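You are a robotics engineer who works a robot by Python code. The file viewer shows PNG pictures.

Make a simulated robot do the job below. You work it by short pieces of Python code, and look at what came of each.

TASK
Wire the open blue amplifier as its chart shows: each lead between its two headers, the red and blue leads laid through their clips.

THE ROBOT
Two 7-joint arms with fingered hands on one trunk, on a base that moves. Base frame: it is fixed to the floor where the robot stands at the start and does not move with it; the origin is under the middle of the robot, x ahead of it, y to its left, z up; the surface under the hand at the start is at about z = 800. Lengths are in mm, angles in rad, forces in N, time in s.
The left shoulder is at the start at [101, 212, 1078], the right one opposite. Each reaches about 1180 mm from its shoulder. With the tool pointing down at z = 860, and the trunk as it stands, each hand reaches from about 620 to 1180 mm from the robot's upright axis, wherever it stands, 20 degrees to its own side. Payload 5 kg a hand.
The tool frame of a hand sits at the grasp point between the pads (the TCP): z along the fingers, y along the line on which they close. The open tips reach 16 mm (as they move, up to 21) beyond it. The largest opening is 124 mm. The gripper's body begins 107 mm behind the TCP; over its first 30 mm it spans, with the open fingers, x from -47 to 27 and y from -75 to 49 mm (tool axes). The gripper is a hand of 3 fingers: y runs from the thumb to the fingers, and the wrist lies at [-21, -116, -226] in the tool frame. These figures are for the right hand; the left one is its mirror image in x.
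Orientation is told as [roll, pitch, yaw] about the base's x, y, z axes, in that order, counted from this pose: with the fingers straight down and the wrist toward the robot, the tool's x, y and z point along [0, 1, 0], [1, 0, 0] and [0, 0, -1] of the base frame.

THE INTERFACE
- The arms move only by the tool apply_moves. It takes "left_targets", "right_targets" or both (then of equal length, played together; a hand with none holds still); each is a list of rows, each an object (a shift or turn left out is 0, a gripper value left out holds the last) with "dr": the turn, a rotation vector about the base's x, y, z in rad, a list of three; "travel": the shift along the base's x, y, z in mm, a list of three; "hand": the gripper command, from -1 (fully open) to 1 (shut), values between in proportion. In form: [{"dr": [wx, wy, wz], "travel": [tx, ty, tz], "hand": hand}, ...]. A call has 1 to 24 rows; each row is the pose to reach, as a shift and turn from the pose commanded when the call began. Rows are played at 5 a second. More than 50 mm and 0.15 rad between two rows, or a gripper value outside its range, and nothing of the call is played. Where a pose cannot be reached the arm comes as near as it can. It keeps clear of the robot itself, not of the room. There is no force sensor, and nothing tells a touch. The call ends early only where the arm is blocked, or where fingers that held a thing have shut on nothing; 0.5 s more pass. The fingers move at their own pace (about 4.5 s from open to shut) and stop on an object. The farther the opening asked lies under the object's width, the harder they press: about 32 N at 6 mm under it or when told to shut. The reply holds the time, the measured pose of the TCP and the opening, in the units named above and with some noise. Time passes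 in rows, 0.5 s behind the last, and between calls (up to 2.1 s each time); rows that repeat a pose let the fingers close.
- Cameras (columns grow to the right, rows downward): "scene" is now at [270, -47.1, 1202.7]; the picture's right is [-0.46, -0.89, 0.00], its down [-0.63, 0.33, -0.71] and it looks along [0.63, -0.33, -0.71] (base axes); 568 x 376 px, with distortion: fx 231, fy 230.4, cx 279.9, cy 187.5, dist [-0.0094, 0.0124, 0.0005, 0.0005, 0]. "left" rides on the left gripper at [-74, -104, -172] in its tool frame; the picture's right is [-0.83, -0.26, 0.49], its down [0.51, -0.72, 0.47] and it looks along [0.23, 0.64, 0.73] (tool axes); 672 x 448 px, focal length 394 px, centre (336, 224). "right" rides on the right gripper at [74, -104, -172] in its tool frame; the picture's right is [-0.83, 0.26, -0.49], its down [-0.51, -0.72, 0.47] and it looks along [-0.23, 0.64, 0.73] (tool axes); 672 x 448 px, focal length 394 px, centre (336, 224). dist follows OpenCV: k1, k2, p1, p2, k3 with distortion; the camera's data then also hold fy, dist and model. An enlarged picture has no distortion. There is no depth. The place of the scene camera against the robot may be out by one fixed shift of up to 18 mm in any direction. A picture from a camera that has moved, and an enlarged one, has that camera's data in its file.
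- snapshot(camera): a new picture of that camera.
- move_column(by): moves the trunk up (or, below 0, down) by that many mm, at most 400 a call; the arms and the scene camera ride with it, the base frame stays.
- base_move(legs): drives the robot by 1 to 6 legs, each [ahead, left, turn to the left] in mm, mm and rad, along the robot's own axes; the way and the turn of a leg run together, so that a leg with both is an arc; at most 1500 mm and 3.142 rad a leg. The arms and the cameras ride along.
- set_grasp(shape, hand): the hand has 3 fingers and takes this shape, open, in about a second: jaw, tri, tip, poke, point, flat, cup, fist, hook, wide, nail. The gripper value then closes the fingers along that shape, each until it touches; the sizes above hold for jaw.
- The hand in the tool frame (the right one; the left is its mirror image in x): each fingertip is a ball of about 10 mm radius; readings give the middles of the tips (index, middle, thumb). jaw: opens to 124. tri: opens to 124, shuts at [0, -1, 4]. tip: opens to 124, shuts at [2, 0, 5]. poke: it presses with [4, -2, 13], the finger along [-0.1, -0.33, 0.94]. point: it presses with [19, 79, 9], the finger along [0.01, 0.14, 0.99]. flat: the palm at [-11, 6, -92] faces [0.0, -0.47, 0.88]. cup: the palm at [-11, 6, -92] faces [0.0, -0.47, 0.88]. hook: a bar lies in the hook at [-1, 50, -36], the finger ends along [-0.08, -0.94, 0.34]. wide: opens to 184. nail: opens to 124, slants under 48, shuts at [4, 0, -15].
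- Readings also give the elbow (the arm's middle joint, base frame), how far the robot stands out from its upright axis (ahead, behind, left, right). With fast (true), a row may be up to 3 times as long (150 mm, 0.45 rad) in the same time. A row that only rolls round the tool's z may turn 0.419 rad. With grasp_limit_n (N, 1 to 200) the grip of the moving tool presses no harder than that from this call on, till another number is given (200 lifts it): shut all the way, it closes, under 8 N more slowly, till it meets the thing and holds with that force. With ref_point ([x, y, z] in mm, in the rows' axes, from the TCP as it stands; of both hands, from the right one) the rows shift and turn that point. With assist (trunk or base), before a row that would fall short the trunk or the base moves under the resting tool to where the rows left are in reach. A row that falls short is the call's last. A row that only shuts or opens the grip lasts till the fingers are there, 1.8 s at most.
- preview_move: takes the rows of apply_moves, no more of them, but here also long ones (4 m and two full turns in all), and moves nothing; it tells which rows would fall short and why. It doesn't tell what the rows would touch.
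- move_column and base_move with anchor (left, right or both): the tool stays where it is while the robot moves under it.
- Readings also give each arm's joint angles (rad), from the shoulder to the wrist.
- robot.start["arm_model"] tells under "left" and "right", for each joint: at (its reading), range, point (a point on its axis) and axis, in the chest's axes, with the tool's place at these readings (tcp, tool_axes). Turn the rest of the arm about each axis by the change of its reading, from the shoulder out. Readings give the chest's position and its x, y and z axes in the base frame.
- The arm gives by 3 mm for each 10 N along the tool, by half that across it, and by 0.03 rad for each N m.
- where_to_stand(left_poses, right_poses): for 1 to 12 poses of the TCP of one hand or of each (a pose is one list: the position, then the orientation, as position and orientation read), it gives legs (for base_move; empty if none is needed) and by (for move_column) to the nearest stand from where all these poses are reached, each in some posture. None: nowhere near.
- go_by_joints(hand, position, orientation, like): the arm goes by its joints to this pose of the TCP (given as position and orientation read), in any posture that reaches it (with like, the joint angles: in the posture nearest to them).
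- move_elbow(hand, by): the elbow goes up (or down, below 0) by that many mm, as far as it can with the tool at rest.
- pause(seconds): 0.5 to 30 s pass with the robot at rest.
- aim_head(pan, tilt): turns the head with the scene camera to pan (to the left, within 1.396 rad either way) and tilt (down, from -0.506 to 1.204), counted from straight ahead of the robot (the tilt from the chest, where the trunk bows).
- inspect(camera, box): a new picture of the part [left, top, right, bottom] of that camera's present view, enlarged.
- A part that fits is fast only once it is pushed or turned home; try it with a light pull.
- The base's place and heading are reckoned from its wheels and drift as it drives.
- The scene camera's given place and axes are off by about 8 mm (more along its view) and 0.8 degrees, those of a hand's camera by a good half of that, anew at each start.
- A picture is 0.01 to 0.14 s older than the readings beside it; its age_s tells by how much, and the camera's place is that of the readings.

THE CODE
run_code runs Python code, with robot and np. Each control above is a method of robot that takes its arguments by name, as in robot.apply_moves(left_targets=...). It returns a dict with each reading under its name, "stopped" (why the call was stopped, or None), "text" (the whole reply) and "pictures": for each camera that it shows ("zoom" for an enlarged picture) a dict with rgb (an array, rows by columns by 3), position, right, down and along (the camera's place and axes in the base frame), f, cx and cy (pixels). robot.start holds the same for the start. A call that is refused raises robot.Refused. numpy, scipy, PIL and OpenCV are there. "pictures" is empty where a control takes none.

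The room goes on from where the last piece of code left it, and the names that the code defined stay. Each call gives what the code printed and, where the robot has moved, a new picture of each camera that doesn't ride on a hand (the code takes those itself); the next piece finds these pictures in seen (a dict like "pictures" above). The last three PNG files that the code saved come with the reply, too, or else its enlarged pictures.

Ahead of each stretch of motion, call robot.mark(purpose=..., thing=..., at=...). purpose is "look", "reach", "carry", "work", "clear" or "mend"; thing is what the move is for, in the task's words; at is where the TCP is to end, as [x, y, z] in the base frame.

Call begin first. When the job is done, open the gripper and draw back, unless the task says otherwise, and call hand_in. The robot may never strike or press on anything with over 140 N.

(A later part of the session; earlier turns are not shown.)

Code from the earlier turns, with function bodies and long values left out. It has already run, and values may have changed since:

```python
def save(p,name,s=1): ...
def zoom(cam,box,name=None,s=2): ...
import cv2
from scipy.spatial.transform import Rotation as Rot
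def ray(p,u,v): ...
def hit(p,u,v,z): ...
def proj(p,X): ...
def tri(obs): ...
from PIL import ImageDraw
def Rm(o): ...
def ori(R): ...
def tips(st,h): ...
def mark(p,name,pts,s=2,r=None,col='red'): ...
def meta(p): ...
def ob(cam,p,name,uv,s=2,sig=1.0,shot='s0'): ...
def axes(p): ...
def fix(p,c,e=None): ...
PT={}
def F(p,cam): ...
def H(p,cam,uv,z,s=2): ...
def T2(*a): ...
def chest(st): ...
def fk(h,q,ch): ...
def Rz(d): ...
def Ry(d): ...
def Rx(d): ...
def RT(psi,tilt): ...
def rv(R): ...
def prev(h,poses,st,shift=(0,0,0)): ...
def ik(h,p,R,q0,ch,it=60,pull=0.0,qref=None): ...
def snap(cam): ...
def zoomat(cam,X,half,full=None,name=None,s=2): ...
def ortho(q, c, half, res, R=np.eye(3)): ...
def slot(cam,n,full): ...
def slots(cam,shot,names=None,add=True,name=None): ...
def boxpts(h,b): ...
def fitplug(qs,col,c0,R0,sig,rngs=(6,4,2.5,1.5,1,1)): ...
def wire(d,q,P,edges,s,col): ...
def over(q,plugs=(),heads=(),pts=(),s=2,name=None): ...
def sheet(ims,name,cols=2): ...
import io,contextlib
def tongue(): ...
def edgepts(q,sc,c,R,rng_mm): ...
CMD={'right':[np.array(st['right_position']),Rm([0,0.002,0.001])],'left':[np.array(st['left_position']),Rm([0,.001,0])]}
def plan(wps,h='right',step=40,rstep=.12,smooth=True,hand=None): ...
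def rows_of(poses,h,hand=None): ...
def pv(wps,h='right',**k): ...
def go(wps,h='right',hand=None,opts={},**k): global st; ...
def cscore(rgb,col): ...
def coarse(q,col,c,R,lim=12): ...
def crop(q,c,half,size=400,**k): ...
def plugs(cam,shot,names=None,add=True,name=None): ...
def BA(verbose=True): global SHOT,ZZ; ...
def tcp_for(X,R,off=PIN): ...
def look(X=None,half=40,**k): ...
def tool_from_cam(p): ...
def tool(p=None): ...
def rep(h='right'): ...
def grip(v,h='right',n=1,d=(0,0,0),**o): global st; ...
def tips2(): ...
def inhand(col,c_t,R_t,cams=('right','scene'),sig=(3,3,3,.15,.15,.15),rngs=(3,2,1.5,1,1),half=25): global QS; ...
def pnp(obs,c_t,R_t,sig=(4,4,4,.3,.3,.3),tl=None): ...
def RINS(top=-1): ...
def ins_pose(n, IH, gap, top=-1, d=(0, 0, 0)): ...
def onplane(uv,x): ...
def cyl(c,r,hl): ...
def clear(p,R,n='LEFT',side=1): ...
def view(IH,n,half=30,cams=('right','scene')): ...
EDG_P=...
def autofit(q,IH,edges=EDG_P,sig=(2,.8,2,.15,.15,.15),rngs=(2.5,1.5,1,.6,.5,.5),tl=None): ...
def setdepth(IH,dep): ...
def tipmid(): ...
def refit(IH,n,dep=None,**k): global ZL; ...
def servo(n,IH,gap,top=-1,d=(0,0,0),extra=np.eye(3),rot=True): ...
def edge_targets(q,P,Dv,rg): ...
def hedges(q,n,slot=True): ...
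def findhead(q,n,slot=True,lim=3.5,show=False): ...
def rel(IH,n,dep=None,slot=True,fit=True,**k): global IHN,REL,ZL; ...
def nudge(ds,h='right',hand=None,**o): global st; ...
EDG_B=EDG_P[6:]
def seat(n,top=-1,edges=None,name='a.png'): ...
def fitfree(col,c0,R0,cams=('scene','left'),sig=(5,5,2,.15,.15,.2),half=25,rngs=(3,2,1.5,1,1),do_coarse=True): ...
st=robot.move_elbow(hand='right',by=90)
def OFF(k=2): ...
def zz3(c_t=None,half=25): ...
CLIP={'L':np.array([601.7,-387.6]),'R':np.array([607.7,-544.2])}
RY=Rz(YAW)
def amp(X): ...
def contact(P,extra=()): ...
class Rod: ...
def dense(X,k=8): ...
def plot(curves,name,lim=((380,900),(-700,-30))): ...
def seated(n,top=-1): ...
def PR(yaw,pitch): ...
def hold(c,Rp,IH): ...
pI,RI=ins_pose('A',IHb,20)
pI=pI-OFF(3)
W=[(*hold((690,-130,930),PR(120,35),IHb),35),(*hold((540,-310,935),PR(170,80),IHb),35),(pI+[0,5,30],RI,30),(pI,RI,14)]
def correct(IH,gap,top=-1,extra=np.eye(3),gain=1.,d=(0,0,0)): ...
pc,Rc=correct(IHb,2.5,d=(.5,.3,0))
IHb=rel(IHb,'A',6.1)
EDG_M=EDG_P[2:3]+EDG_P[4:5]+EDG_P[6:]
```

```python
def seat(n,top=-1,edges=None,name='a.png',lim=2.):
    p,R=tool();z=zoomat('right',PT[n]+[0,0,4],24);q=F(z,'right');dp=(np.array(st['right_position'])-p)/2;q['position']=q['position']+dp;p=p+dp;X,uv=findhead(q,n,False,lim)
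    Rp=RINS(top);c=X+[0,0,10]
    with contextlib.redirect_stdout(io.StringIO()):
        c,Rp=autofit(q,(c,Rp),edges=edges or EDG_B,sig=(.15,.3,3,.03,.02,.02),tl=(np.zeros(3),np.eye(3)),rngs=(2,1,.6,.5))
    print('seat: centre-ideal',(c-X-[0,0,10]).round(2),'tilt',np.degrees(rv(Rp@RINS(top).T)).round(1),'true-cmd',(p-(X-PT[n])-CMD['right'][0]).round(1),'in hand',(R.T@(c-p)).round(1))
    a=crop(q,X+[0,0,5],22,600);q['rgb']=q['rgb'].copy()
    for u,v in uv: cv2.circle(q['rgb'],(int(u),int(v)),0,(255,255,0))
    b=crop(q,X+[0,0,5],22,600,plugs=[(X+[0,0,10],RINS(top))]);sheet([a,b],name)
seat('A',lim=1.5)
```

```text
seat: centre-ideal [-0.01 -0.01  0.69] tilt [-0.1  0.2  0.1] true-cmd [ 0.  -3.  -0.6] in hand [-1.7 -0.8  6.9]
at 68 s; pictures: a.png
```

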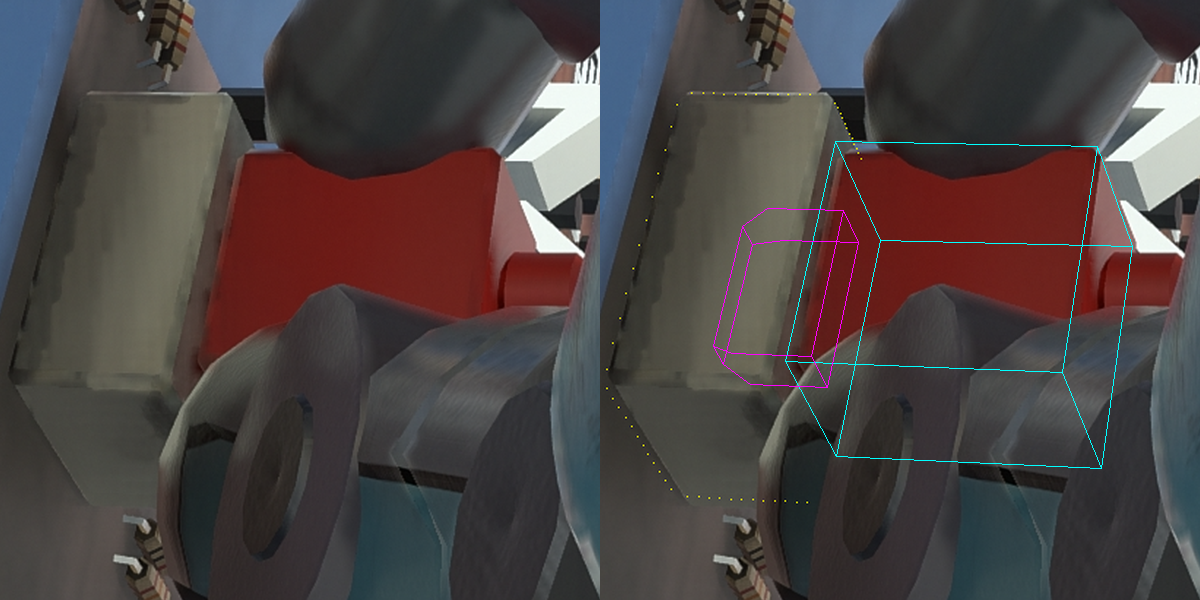

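```python
nudge([(0,0,1.6)]);seat('A',lim=1.5)
zS=zoom('scene',[280,110,400,190],'b.png');zL=zoomat('left',[640,-350,900],150,name='c.png');print(zL is None)
```

```text
t 68.0 pos [517.9, -447.3, 845.2] err [-0.1 -2.6 -2. ] cam err [-0.3 -1.3 -2.9] [-0.39  0.1   0.22] w 12.1 tips [[2.3, 12.8, 5.1], [0.4, -18.6, 2.5]] 
  q [1.733, 1.67, -1.682, 1.772, 2.845, -0.66, -2.669] elb [-22.7, -594.1, 1202.2]
seat: centre-ideal [ 0.03 -0.19  0.86] tilt [ 0.1  1.2 -0.6] true-cmd [ 0.6 -2.9 -1.8] in hand [-1.1 -1.1  6.7]
True
at 68 s; pictures: scene, a.png, b.png
```

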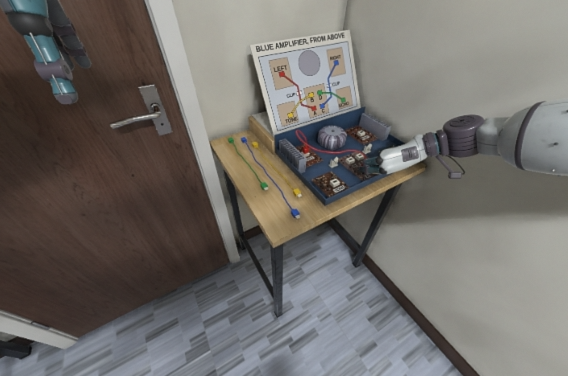

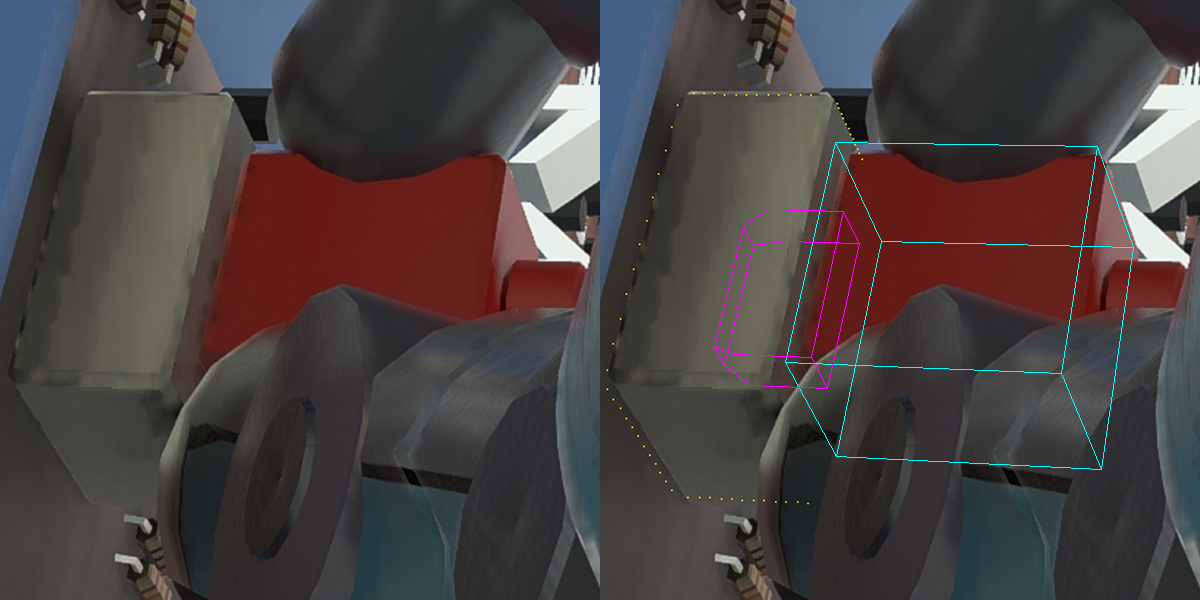

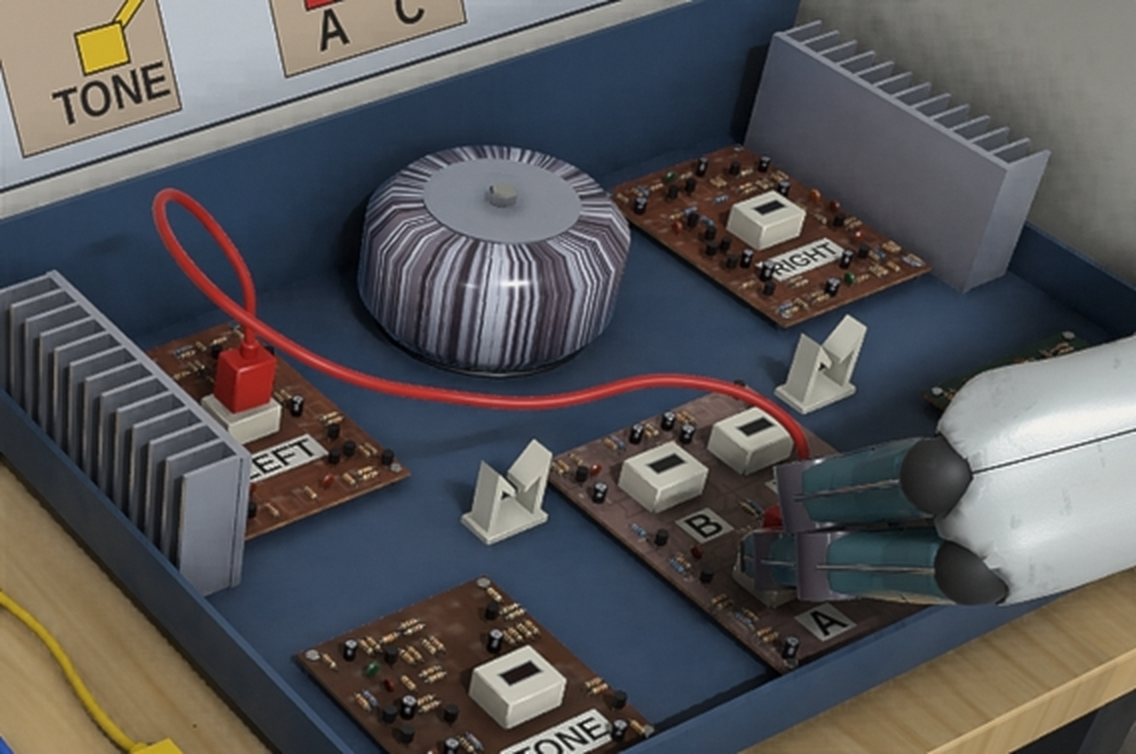

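```python
for uv in [(350,375),(440,397),(530,403),(600,392),(660,381)]: print(uv,[H(zS,'scene',uv,z_)[:2].round() for z_ in (860,880,900)])
p,R=CMD['right']
W=[(p-R[:,2]*40+[0,-2,16],R,16),((530,-435,945),RT(95,-25),28),((620,-385,945),RT(100,0),28)]
pv(W+[((620,-387,829),RT(92,0))])
robot.mark(purpose='clear',thing='red lead, plug in A',at=W[0][0].tolist())
nudge([(0,0,-2.2)]);nudge([(0,0,0)]*3,hand=.57)
```

```text
(350, 375) [array([ 652., -347.]), array([ 630., -330.]), array([ 608., -312.])]
(440, 397) [array([ 626., -368.]), array([ 605., -350.]), array([ 584., -332.])]
(530, 403) [array([ 608., -395.]), array([ 588., -375.]), array([ 568., -356.])]
(600, 392) [array([ 601., -421.]), array([ 582., -400.]), array([ 562., -380.])]
(660, 381) [array([ 597., -444.]), array([ 577., -423.]), array([ 557., -401.])]
15 every row is in reach
right fingertips at the last pose, as now bent (base frame): [[615.0, -376.0, 824.0], [631.0, -392.0, 900.0], [620.0, -407.0, 826.0]]
t 68.3 pos [517.7, -447.3, 845.1] err [-0.3 -2.6  0.1] cam err [-0.6 -1.2 -0.8] [-0.41  0.01  0.22] w 12.1 tips [[2.3, 12.8, 5.1], [0.4, -18.6, 2.5]] 
  q [1.733, 1.67, -1.684, 1.772, 2.848, -0.658, -2.672] elb [-22.7, -594.1, 1202.2]
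t 70.0 pos [517.6, -447.3, 845.1] err [-0.4 -2.6  0.1] cam err [-0.6 -1.2 -0.8] [-0.4  -0.02  0.21] w 28.1 tips [[1.8, 24.8, 4.9], [-0.5, -24.5, 3.2]] 
  q [1.733, 1.669, -1.684, 1.772, 2.85, -0.658, -2.674] elb [-25.9, -592.7, 1204.8]
at 70 s; pictures: scene
```

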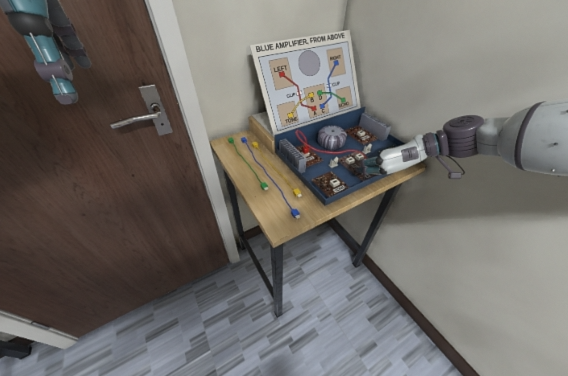

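```python
p,R=CMD['right']
robot.mark(purpose='reach',thing='red lead, cord by its clip',at=[605,-350,885])
go([(p-R[:,2]*40+[0,-2,18],R,16),((505,-430,945),RT(98,-28),28),((605,-355,950),RT(120,0),28)],hand=.45)
zS=zoom('scene',[280,110,400,190],'b.png');Rc_=snap('right');save(Rc_,'a.png',2)
```

```text
t 73.3 pos [602.8, -358.3, 949.5] err [-2.2 -3.3 -0.5] cam err [-0.8 -3.3  0.2] [0.05 0.36 0.01] w 33.1 tips [[0.7, 27.3, 4.5], [-0.5, -26.8, 3.3]] 
  q [1.902, 1.073, -1.337, 1.323, 2.1, -1.78, -1.772] elb [243.5, -517.0, 1159.9]
at 73 s; pictures: scene, b.png, a.png
```

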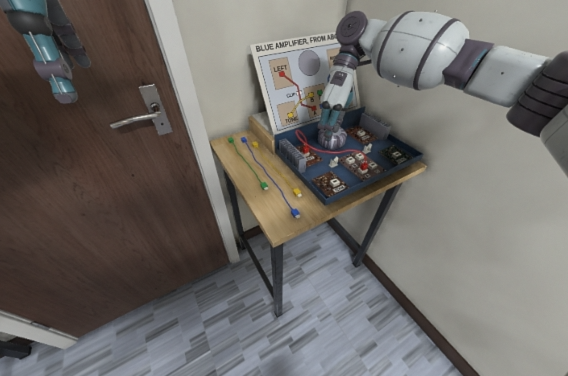

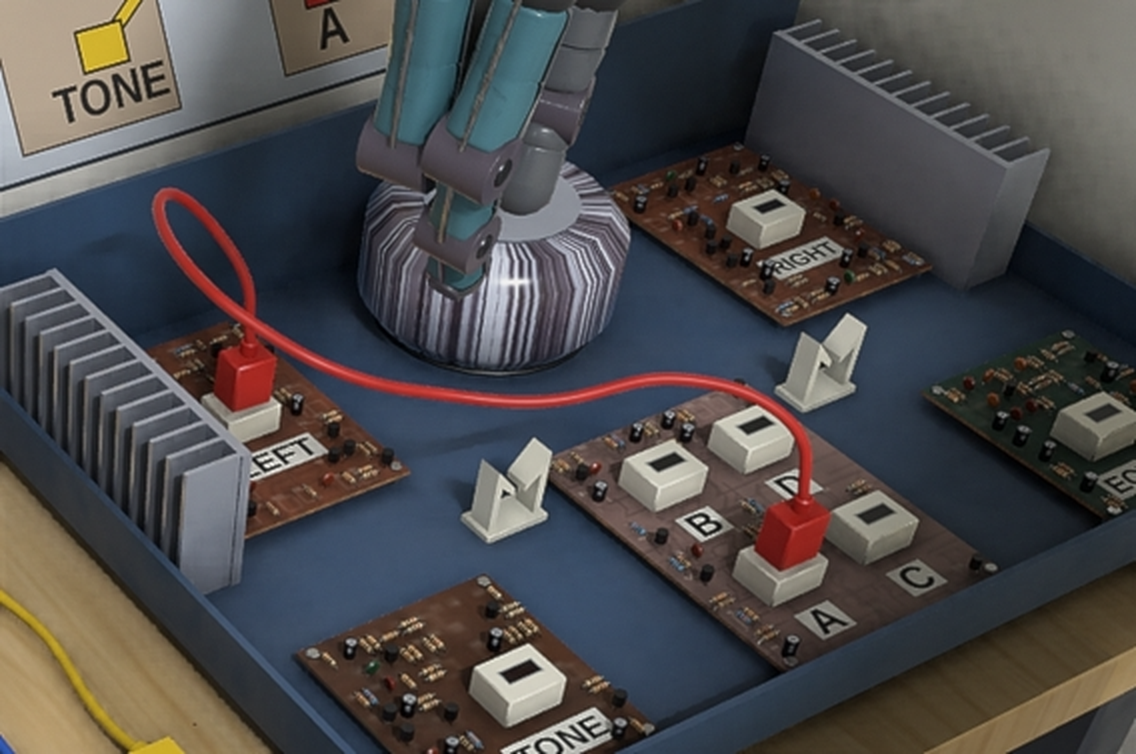

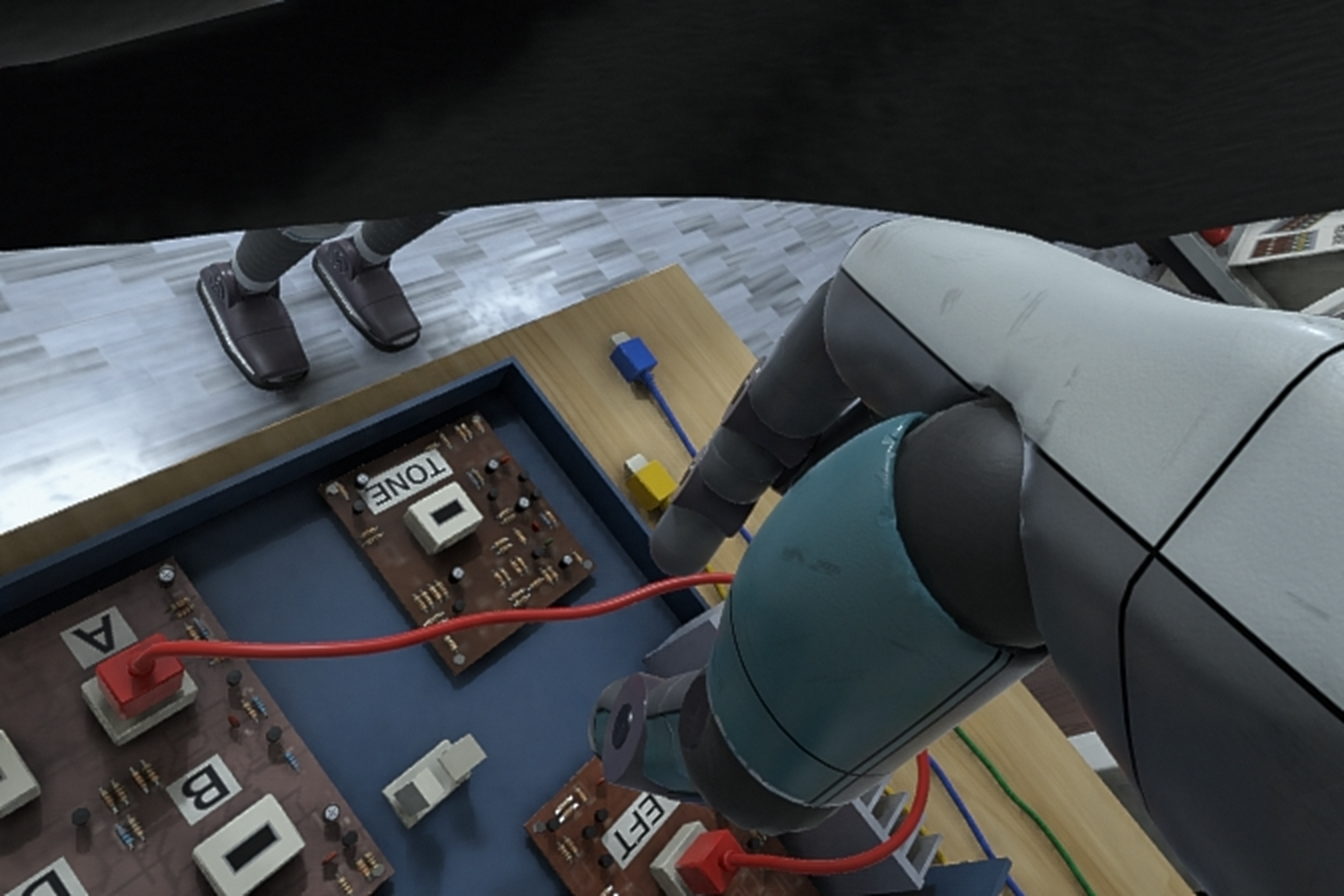

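```python
def curve3(qa,pa,qb,pb,s=2):
    B=dense(np.array(pb,float)/s,30);rb=np.array([ray(qb,*u)[1] for u in B]);ob_=qb['position'];out=[];j0=0
    for u in np.array(pa,float)/s:
        o,d=ray(qa,*u);nrm=np.cross(d,ob_-o);e=rb@nrm/np.linalg.norm(nrm);k=[j for j in np.where(e[:-1]*e[1:]<=0)[0] if j>=j0]
        if not k: continue
        j0=k[0];out.append(tri([(qa,*u),(qb,*B[j0])])[0])
    return np.array(out)
C3=curve3(F(Rc_,'right'),[(175,648),(230,649),(300,651),(360,648),(420,634),(480,619),(540,614),(590,609),(640,594),(690,581),(730,578)],F(zS,'scene'),[(805,495),(803,450),(790,420),(760,400),(720,386),(665,380),(600,393),(530,403),(440,397),(385,386),(330,368),(280,342),(240,315),(200,282),(170,245),(159,210)])
print(np.c_[C3,np.r_[0,np.cumsum(np.linalg.norm(np.diff(C3,axis=0),axis=1))]].round(1))
slots('right','s4',['TONE','B']);slots('scene','s4',['TONE','B','C','D','RIGHT','ECHO']);BA()
zc1=zoomat('right',np.r_[CLIP['L'],828],24,name='a.png');zc2=zoomat('scene',np.r_[CLIP['L'],828],24)
def clipmodel(c,z0=814.6):
    E=[]
    for sy in (1,-1):
        prof=[(12,0),(12,26),(2.5,13.5),(9,17),(9,0)]
        for x in (5,-5): E+=[((x,sy*a[0],a[1]),(x,sy*b[0],b[1])) for a,b in zip(prof,prof[1:])]
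        E+=[((5,sy*a[0],a[1]),(-5,sy*a[0],a[1])) for a in prof[1:3]]
    return [(np.r_[c,z0]+RY@a,np.r_[c,z0]+RY@b) for a,b in np.array(E,float)]
def overclip(q,c,half=24,size=700):
    X=np.r_[c,828];u,v=proj(q,X);s=size/2/(half*q['f']/((X-q['position'])@q['along']));im=over(q,s=s);d=ImageDraw.Draw(im)
    for a,b in clipmodel(c): d.line([*proj(q,a)*s,*proj(q,b)*s],fill='lime')
    return im.crop([int(u*s-size/2),int(v*s-size/2),int(u*s+size/2),int(v*s+size/2)])
sheet([overclip(F(zc1,'right'),CLIP['L']),overclip(F(zc2,'scene'),CLIP['L'])],'b.png')
```

```text
[[ 530.4 -443.8  878.7    0. ]
 [ 540.2 -435.2  889.4   16.8]
 [ 550.9 -422.4  894.2   34.2]
 [ 558.7 -409.7  895.6   49.2]
 [ 564.1 -393.2  894.7   66.5]
 [ 569.9 -374.7  893.4   86. ]
 [ 578.9 -356.4  892.3  106.4]
 [ 587.  -341.1  893.8  123.7]
 [ 592.9 -324.6  898.8  142. ]
 [ 599.7 -308.7  905.3  160.5]
 [ 607.4 -297.4  910.6  175.1]]
right TONE ok 0.96 77.3 [ 0.263 -1.253]
right B ok 0.96 77.8 [ 0.435 -1.012]
scene TONE ok 0.96 77.7 [-0.136 -0.205]
scene B ok 0.96 77.3 [-0.337 -0.191]
scene C ok 0.96 79.5 [-0.188 -0.208]
scene D ok 0.92 76.4 [-0.447 -0.027]
scene RIGHT ok 0.94 75.7 [-0.18  -0.262]
scene ECHO ok 0.96 80.9 [-0.271 -0.191]
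rms 0.36 right [ 2.643 -1.796  0.187] [ 6.813  7.595 -2.694] +- [0.854 0.904 1.023] epoch [ 1.569  0.166 -0.124  0.108] {'head': np.float64(830.58), 'plugmid': np.float64(807.17), 'plugtop': np.float64(813.89), 'table': np.float64(800.16)} 0.65
at 73 s; pictures: a.png, b.png
```

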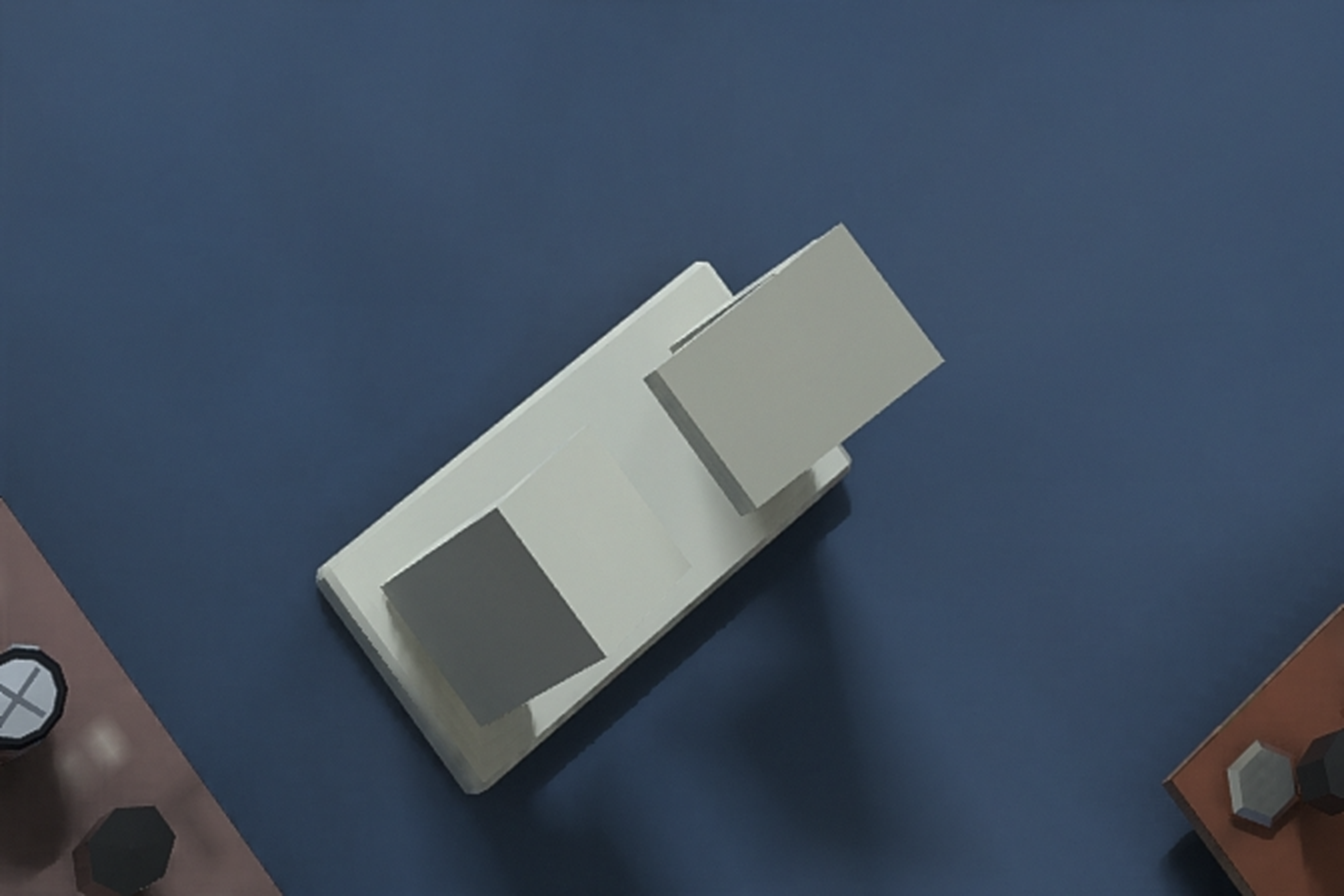

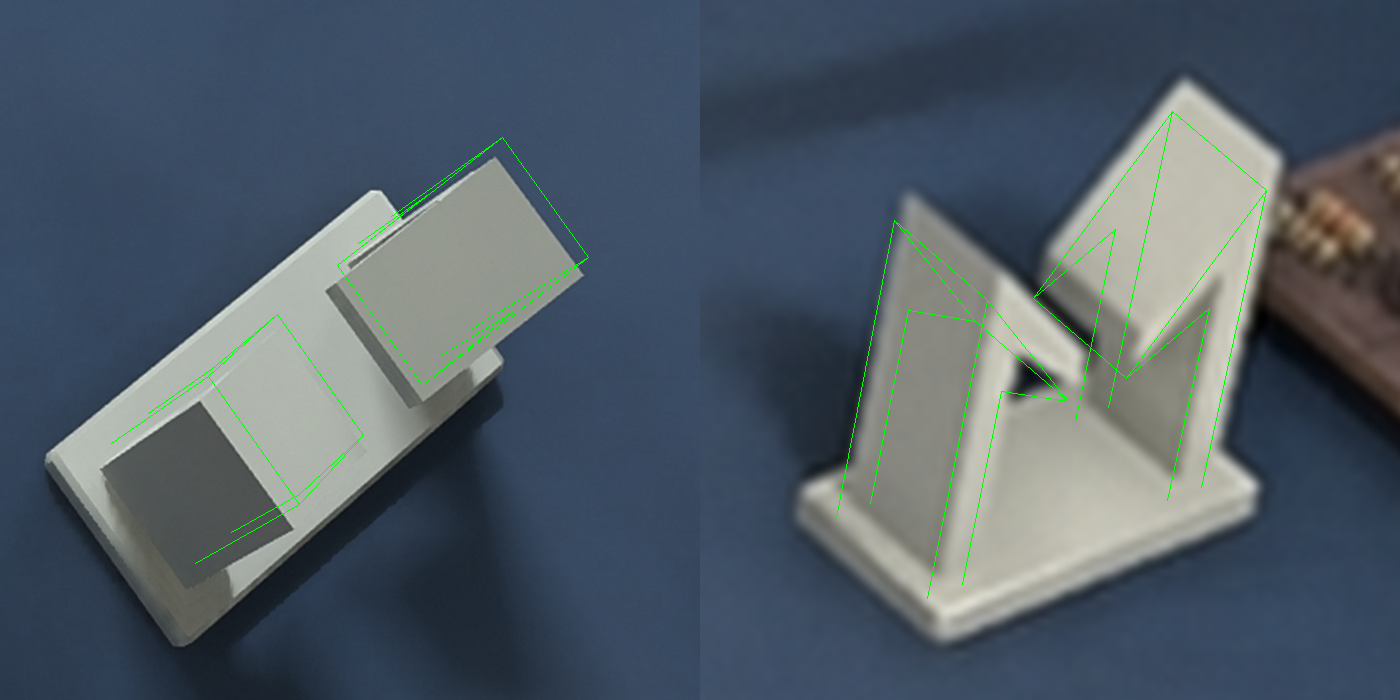

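```python
def FS(p,cam,shot):
    q=F(p,cam);e=SHOT[cam+shot];Rr=Rot.from_rotvec(e[3:]).as_matrix();piv=q['along']*205*(cam!='scene')
    q['position']=q['position']+e[:3]+piv-Rr@piv;q['right'],q['down'],q['along']=(Rr@axes(q)).T;return q
q2=FS(zc2,'scene','s4');X=np.r_[CLIP['L'],828];q2o=F(zc2,'scene');uv0=proj(q2o,X);s_=350/(24*q2o['f']/((X-q2o['position'])@q2o['along']));q1=FS(zc1,'right','s4')
PP=[tri([(q2,*(uv0+(np.array(a)-350)/s_)),(q1,b[0]/2,b[1]/2)]) for a,b in [((208,190),(944,361)),((300,273),(841,224)),((486,76),(606,657)),((583,158),(497,508)),((348,248),(691,567)),((243,608),(703,266))]]
for x in PP: print(x)
CLIP['L']=np.mean([x[0] for x in PP[:4]],0)[:2];print(CLIP['L'])
C3=curve3(FS(Rc_,'right','s4'),[(590,609),(640,594),(690,581),(730,578)],FS(zS,'scene','s4'),[(530,403),(440,397),(385,386),(330,368),(280,342),(240,315),(200,282)]);print(C3)
PINC=np.array([1.2,-1,4.5]);Rg=RT(125,0);pg=tcp_for(C3[2],Rg,PINC)-OFF(1)
W=[(pg+[0,-3,32],Rg,22),(pg,Rg,13)];pv(W+[((620,-388,831),RT(92,0))])
robot.mark(purpose='reach',thing='red lead, cord by its clip',at=pg.tolist())
go(W);zz=look(half=40,pts=tips2())
```

```text
(array([ 606.915, -376.635,  842.29 ]), [0.08, 0.08])
(array([ 597.071, -377.061,  841.933]), [0.09, 0.09])
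(array([ 608.056, -400.718,  842.565]), [0.07, 0.07])
(array([ 598.032, -401.215,  842.293]), [0.0, 0.0])
(array([ 607.666, -391.039,  831.494]), [0.09, 0.09])
(array([ 594.378, -375.556,  815.193]), [0.14, 0.14])
[ 602.518 -388.907]
[[ 587.246 -341.049  894.197]
 [ 593.193 -324.501  899.18 ]
 [ 599.924 -308.635  905.68 ]
 [ 607.6   -297.332  910.914]]
11 every row is in reach
right fingertips at the last pose, as now bent (base frame): [[617.0, -363.0, 826.0], [632.0, -394.0, 888.0], [620.0, -417.0, 827.0]]
t 75.1 pos [600.0, -304.1, 909.6] err [-1.8 -0.3 -0.7] cam err [-2.  -0.1 -0.7] [-0.2   0.33  0.35] w 33.1 tips [[0.7, 27.3, 4.5], [-0.5, -26.8, 3.3]] 
  q [1.855, 1.03, -1.36, 1.391, 2.077, -1.723, -1.789] elb [256.8, -502.9, 1145.2]
at 75 s; pictures: scene, a.png, b.png
```

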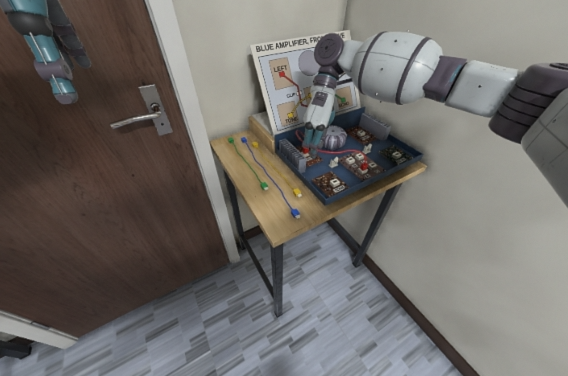

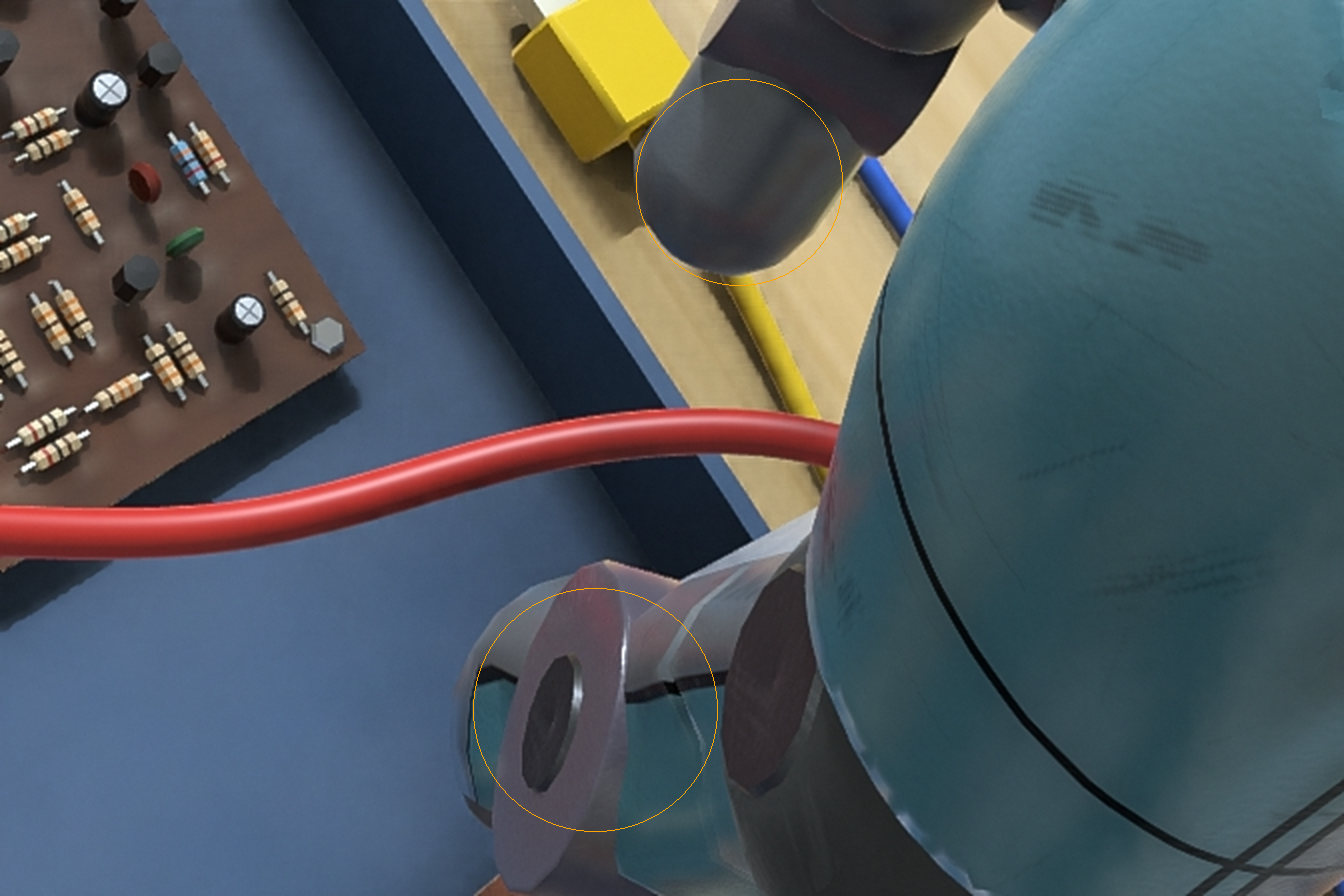

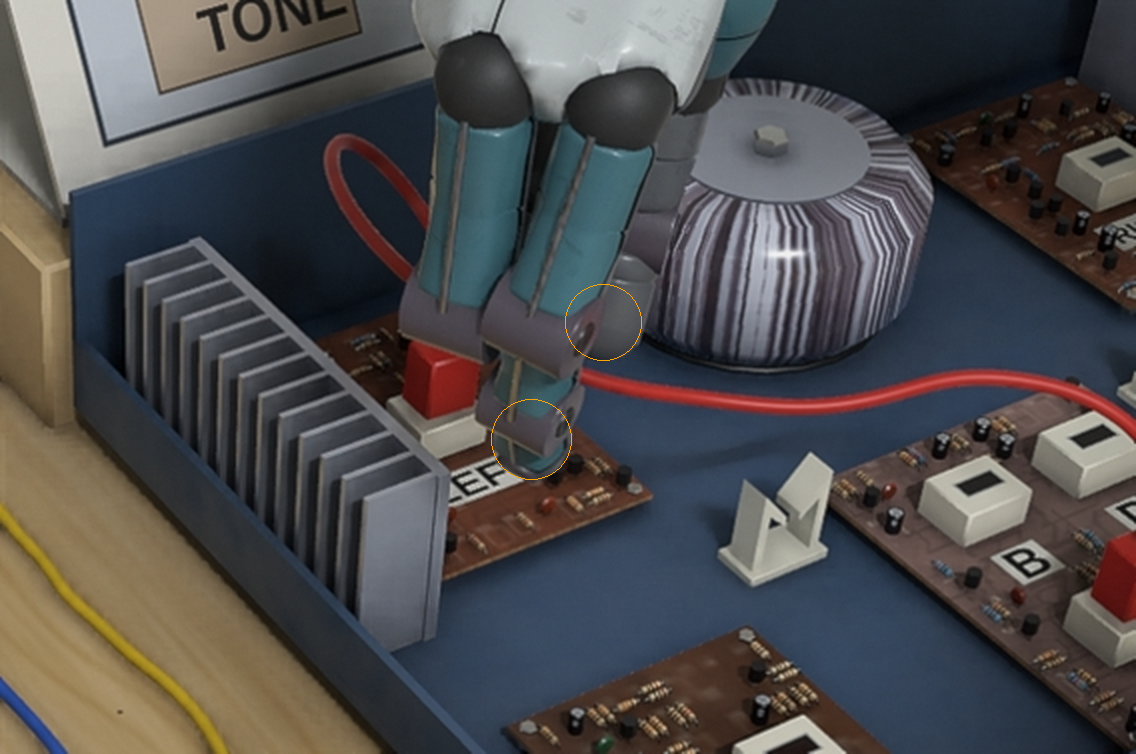

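```python
grip(1,n=1,grasp_limit_n=14)
zz=look(half=35,pts=tips2())
```

```text
t 77.7 pos [599.6, -304.6, 909.9] err [-2.2 -0.8 -0.4] cam err [-2.3 -0.6 -0.4] [-0.18  0.32  0.34] w 0.0 tips [[4.8, 9.1, 6.1], [2.0, -7.7, 5.2]] 
  q [1.855, 1.03, -1.358, 1.393, 2.077, -1.723, -1.789] elb [260.1, -504.2, 1146.7]
at 78 s; pictures: scene, a.png, b.png
```

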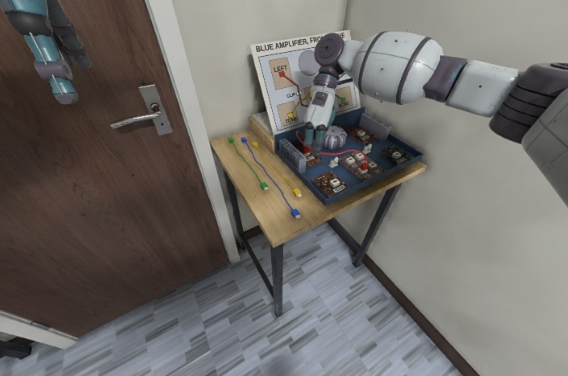

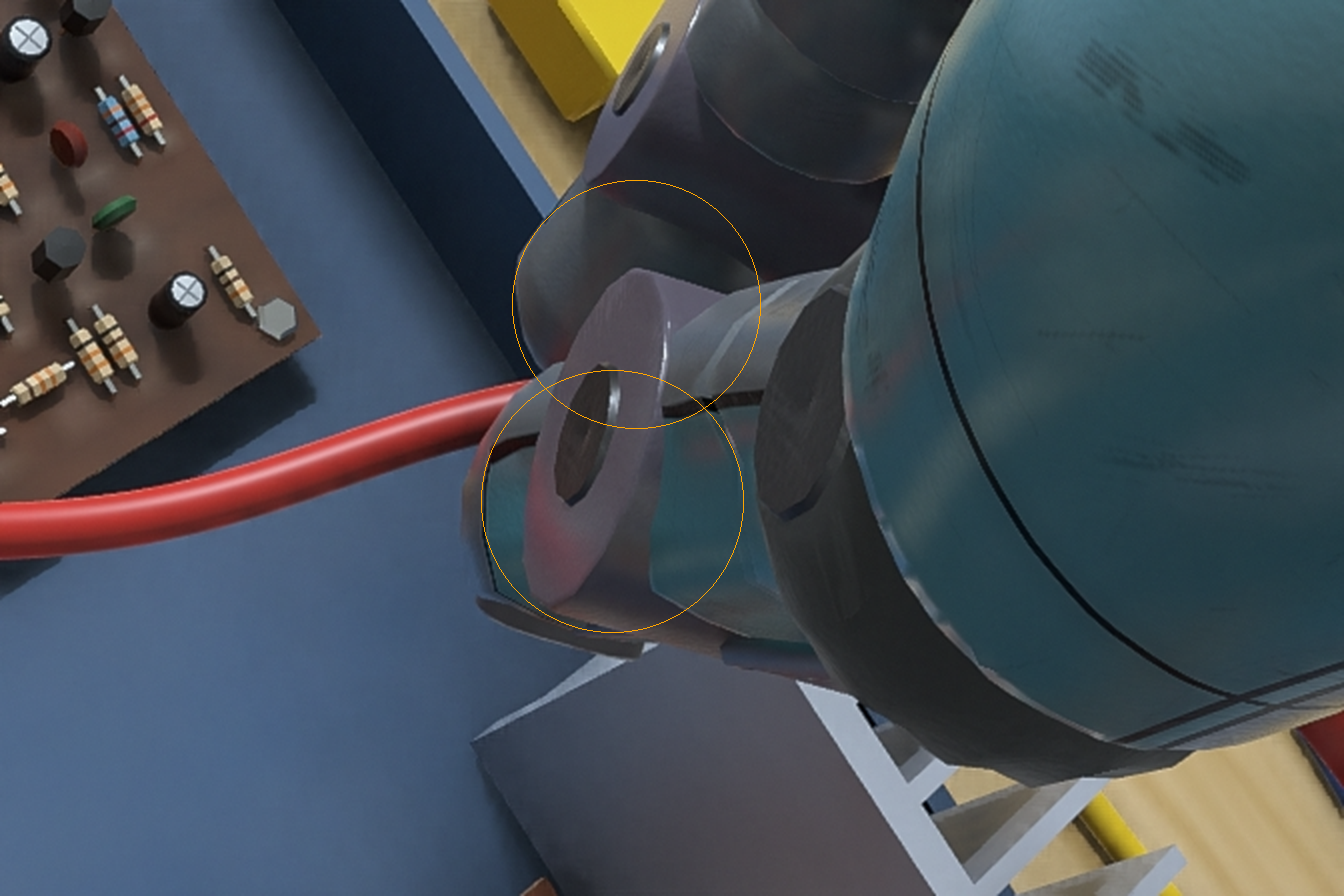

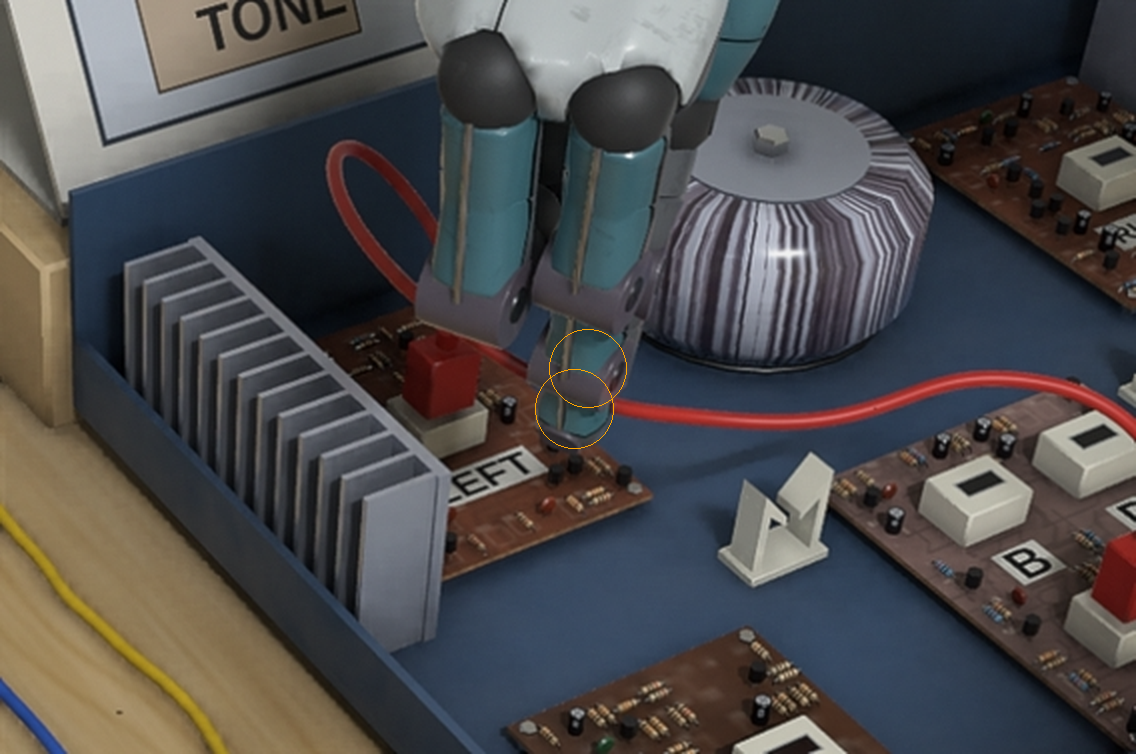

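```python
C=curve3(F(zz[0],'right'),[(500,408),(420,432),(340,462),(260,491),(180,513),(100,525),(20,530)],F(zz[1],'scene'),[(615,408),(660,414),(720,419),(780,421),(840,417),(900,402),(960,384)])
p,R=tool();print((C-p)@R)
z=zoomat('scene',p,20,name='a.png');
```

```text
[[ 15.89   -6.15   12.952]
 [ 20.378 -10.384  15.17 ]
 [ 25.012 -14.614  17.054]
 [ 29.533 -18.329  18.637]
 [ 34.548 -21.524  19.664]
 [ 39.679 -24.376  20.138]]
at 78 s; pictures: a.png
```

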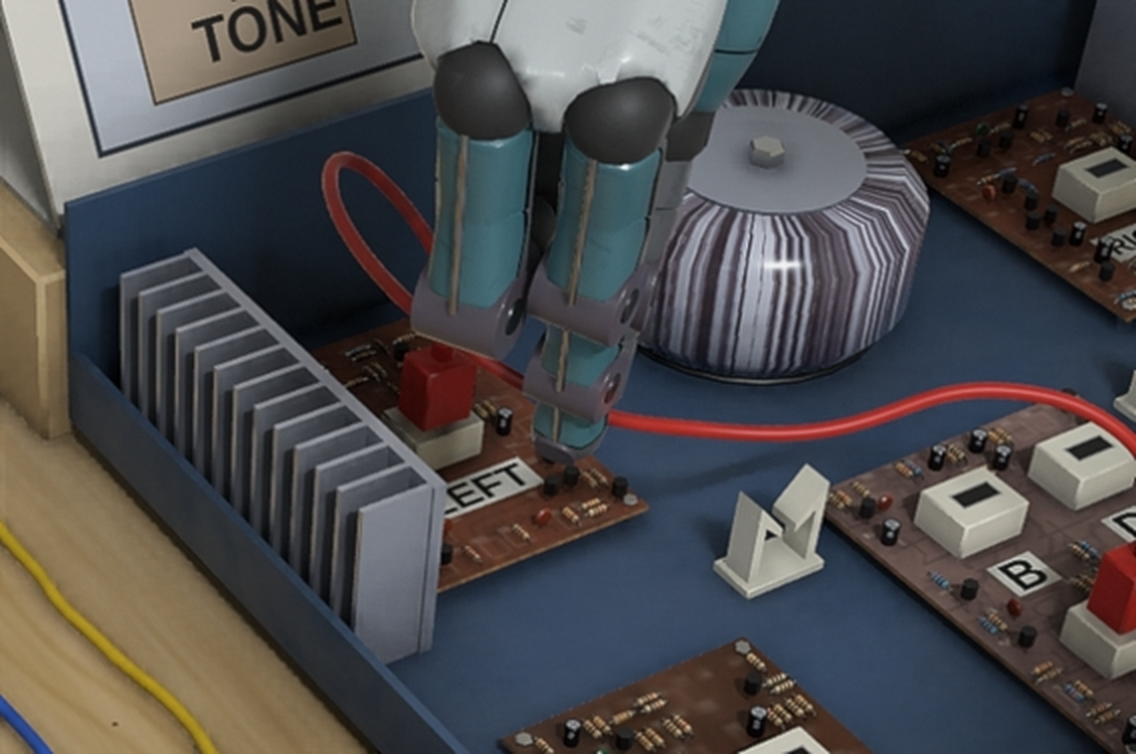

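```python
PINC=np.array([3.5,1,6.5]);Rg=RT(56,0)
robot.mark(purpose='carry',thing='red lead, cord into its clip',at=tcp_for((628,-388,826),Rg,PINC).tolist())
go([(tcp_for((618,-355,890),RT(85,0),PINC),RT(85,0),18),(tcp_for((628,-388,866),Rg,PINC)-OFF(),Rg,14)])
zz=look(np.r_[CLIP['L'],850],half=50,pts=tips2())
```

```text
t 80.6 pos [631.2, -392.9, 872.6] err [-1.2 -2.6 -0.5] cam err [-0.8 -2.7  0.9] [ 0.06 -0.02  0.22] w 0.0 tips [[4.8, 9.1, 6.1], [2.0, -7.7, 5.2]] 
  q [1.777, 1.286, -1.388, 1.511, 2.002, -1.009, -0.941] elb [147.9, -562.1, 1157.2]
at 81 s; pictures: scene, a.png, b.png
```

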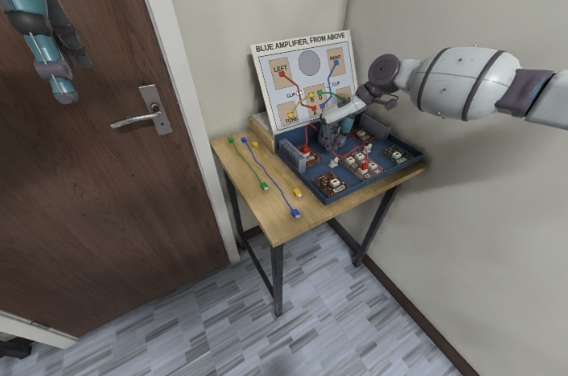

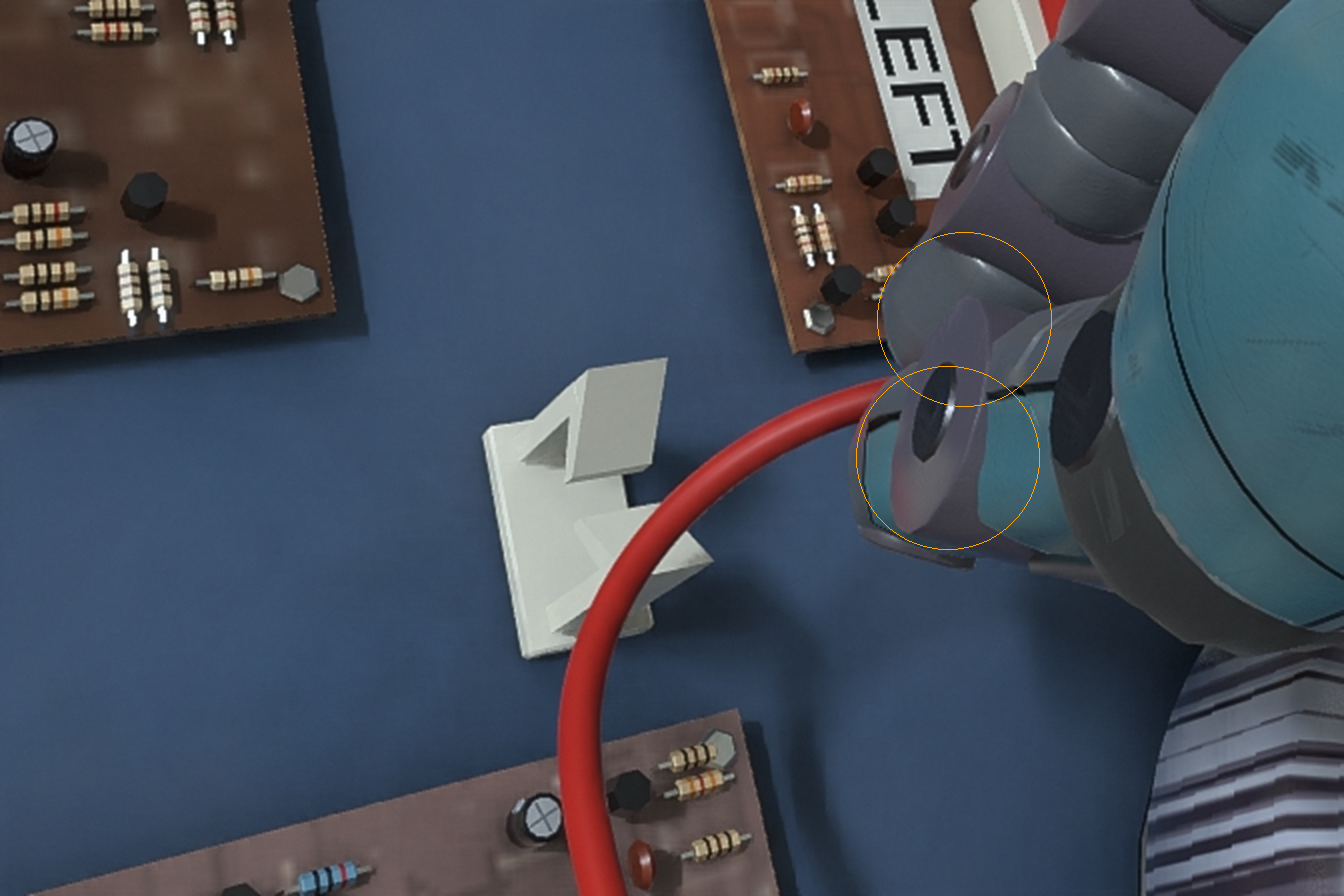

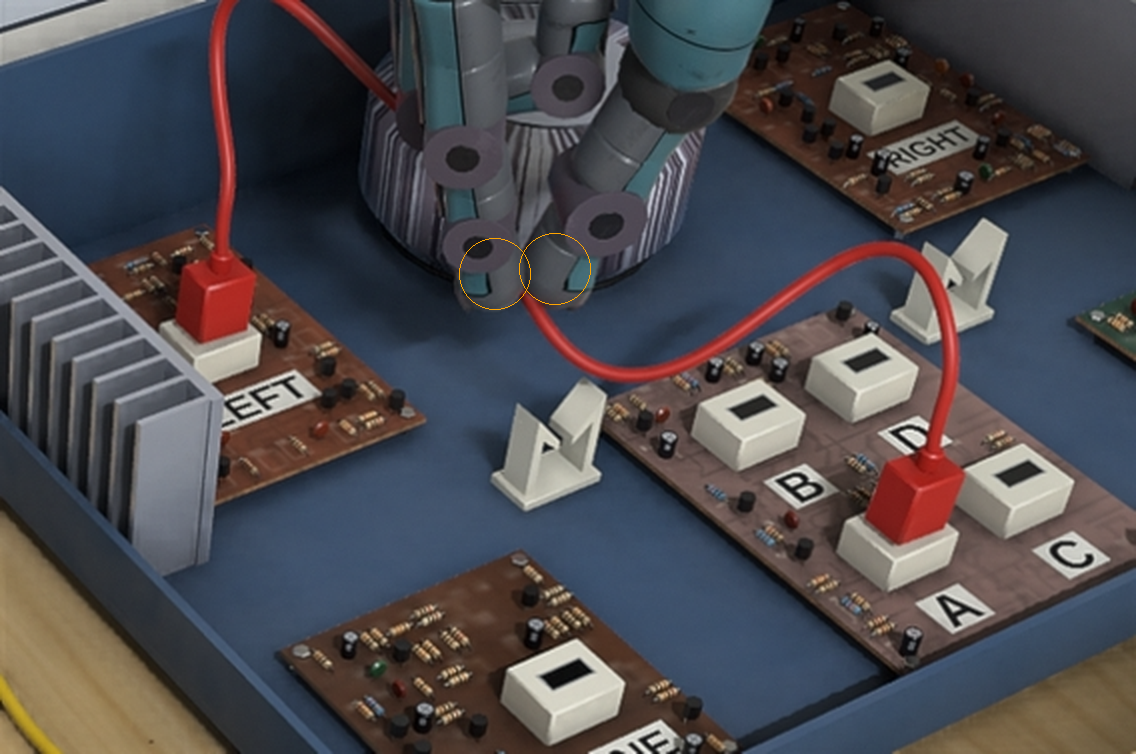

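```python
C=curve3(F(zz[0],'right'),[(865,400),(820,417),(770,440),(720,474),(680,510),(640,560),(608,615),(585,680),(580,750),(588,830),(602,890)],F(zz[1],'scene'),[(527,295),(542,320),(565,348),(595,368),(630,376),(680,365),(730,338),(790,295),(850,257),(890,248)])
print(((C-np.r_[CLIP['L'],0])@RY).round(1));print(((tips2()-np.r_[CLIP['L'],0])@RY).round(1))
print(T2((zz[0],'right',(667,358),2),(zz[1],'scene',(517,402),2)),T2((zz[0],'right',(713,561),2),(zz[1],'scene',(583,377),2)))
```

```text
[[ 18.7  -0.9 861.8]
 [ 14.1  -1.3 859. ]
 [  8.8  -2.3 856.5]
 [  3.2  -4.6 853.8]
 [ -1.5  -7.3 851.9]
 [ -6.9 -11.5 851.5]
 [-12.1 -16.6 852.9]
 [-17.1 -22.8 856.4]
 [-20.6 -29.5 861.1]
 [-22.9 -36.7 865.5]
 [-23.9 -42.  869.1]]
[[ 30.4   5.  867.9]
 [ 22.8 -10.3 868.8]]
(array([ 607.149, -376.377,  842.417]), [0.05, 0.05]) (array([ 608.421, -400.423,  841.891]), [0.16, 0.16])
at 81 s; pictures: none, as the robot has not moved
```

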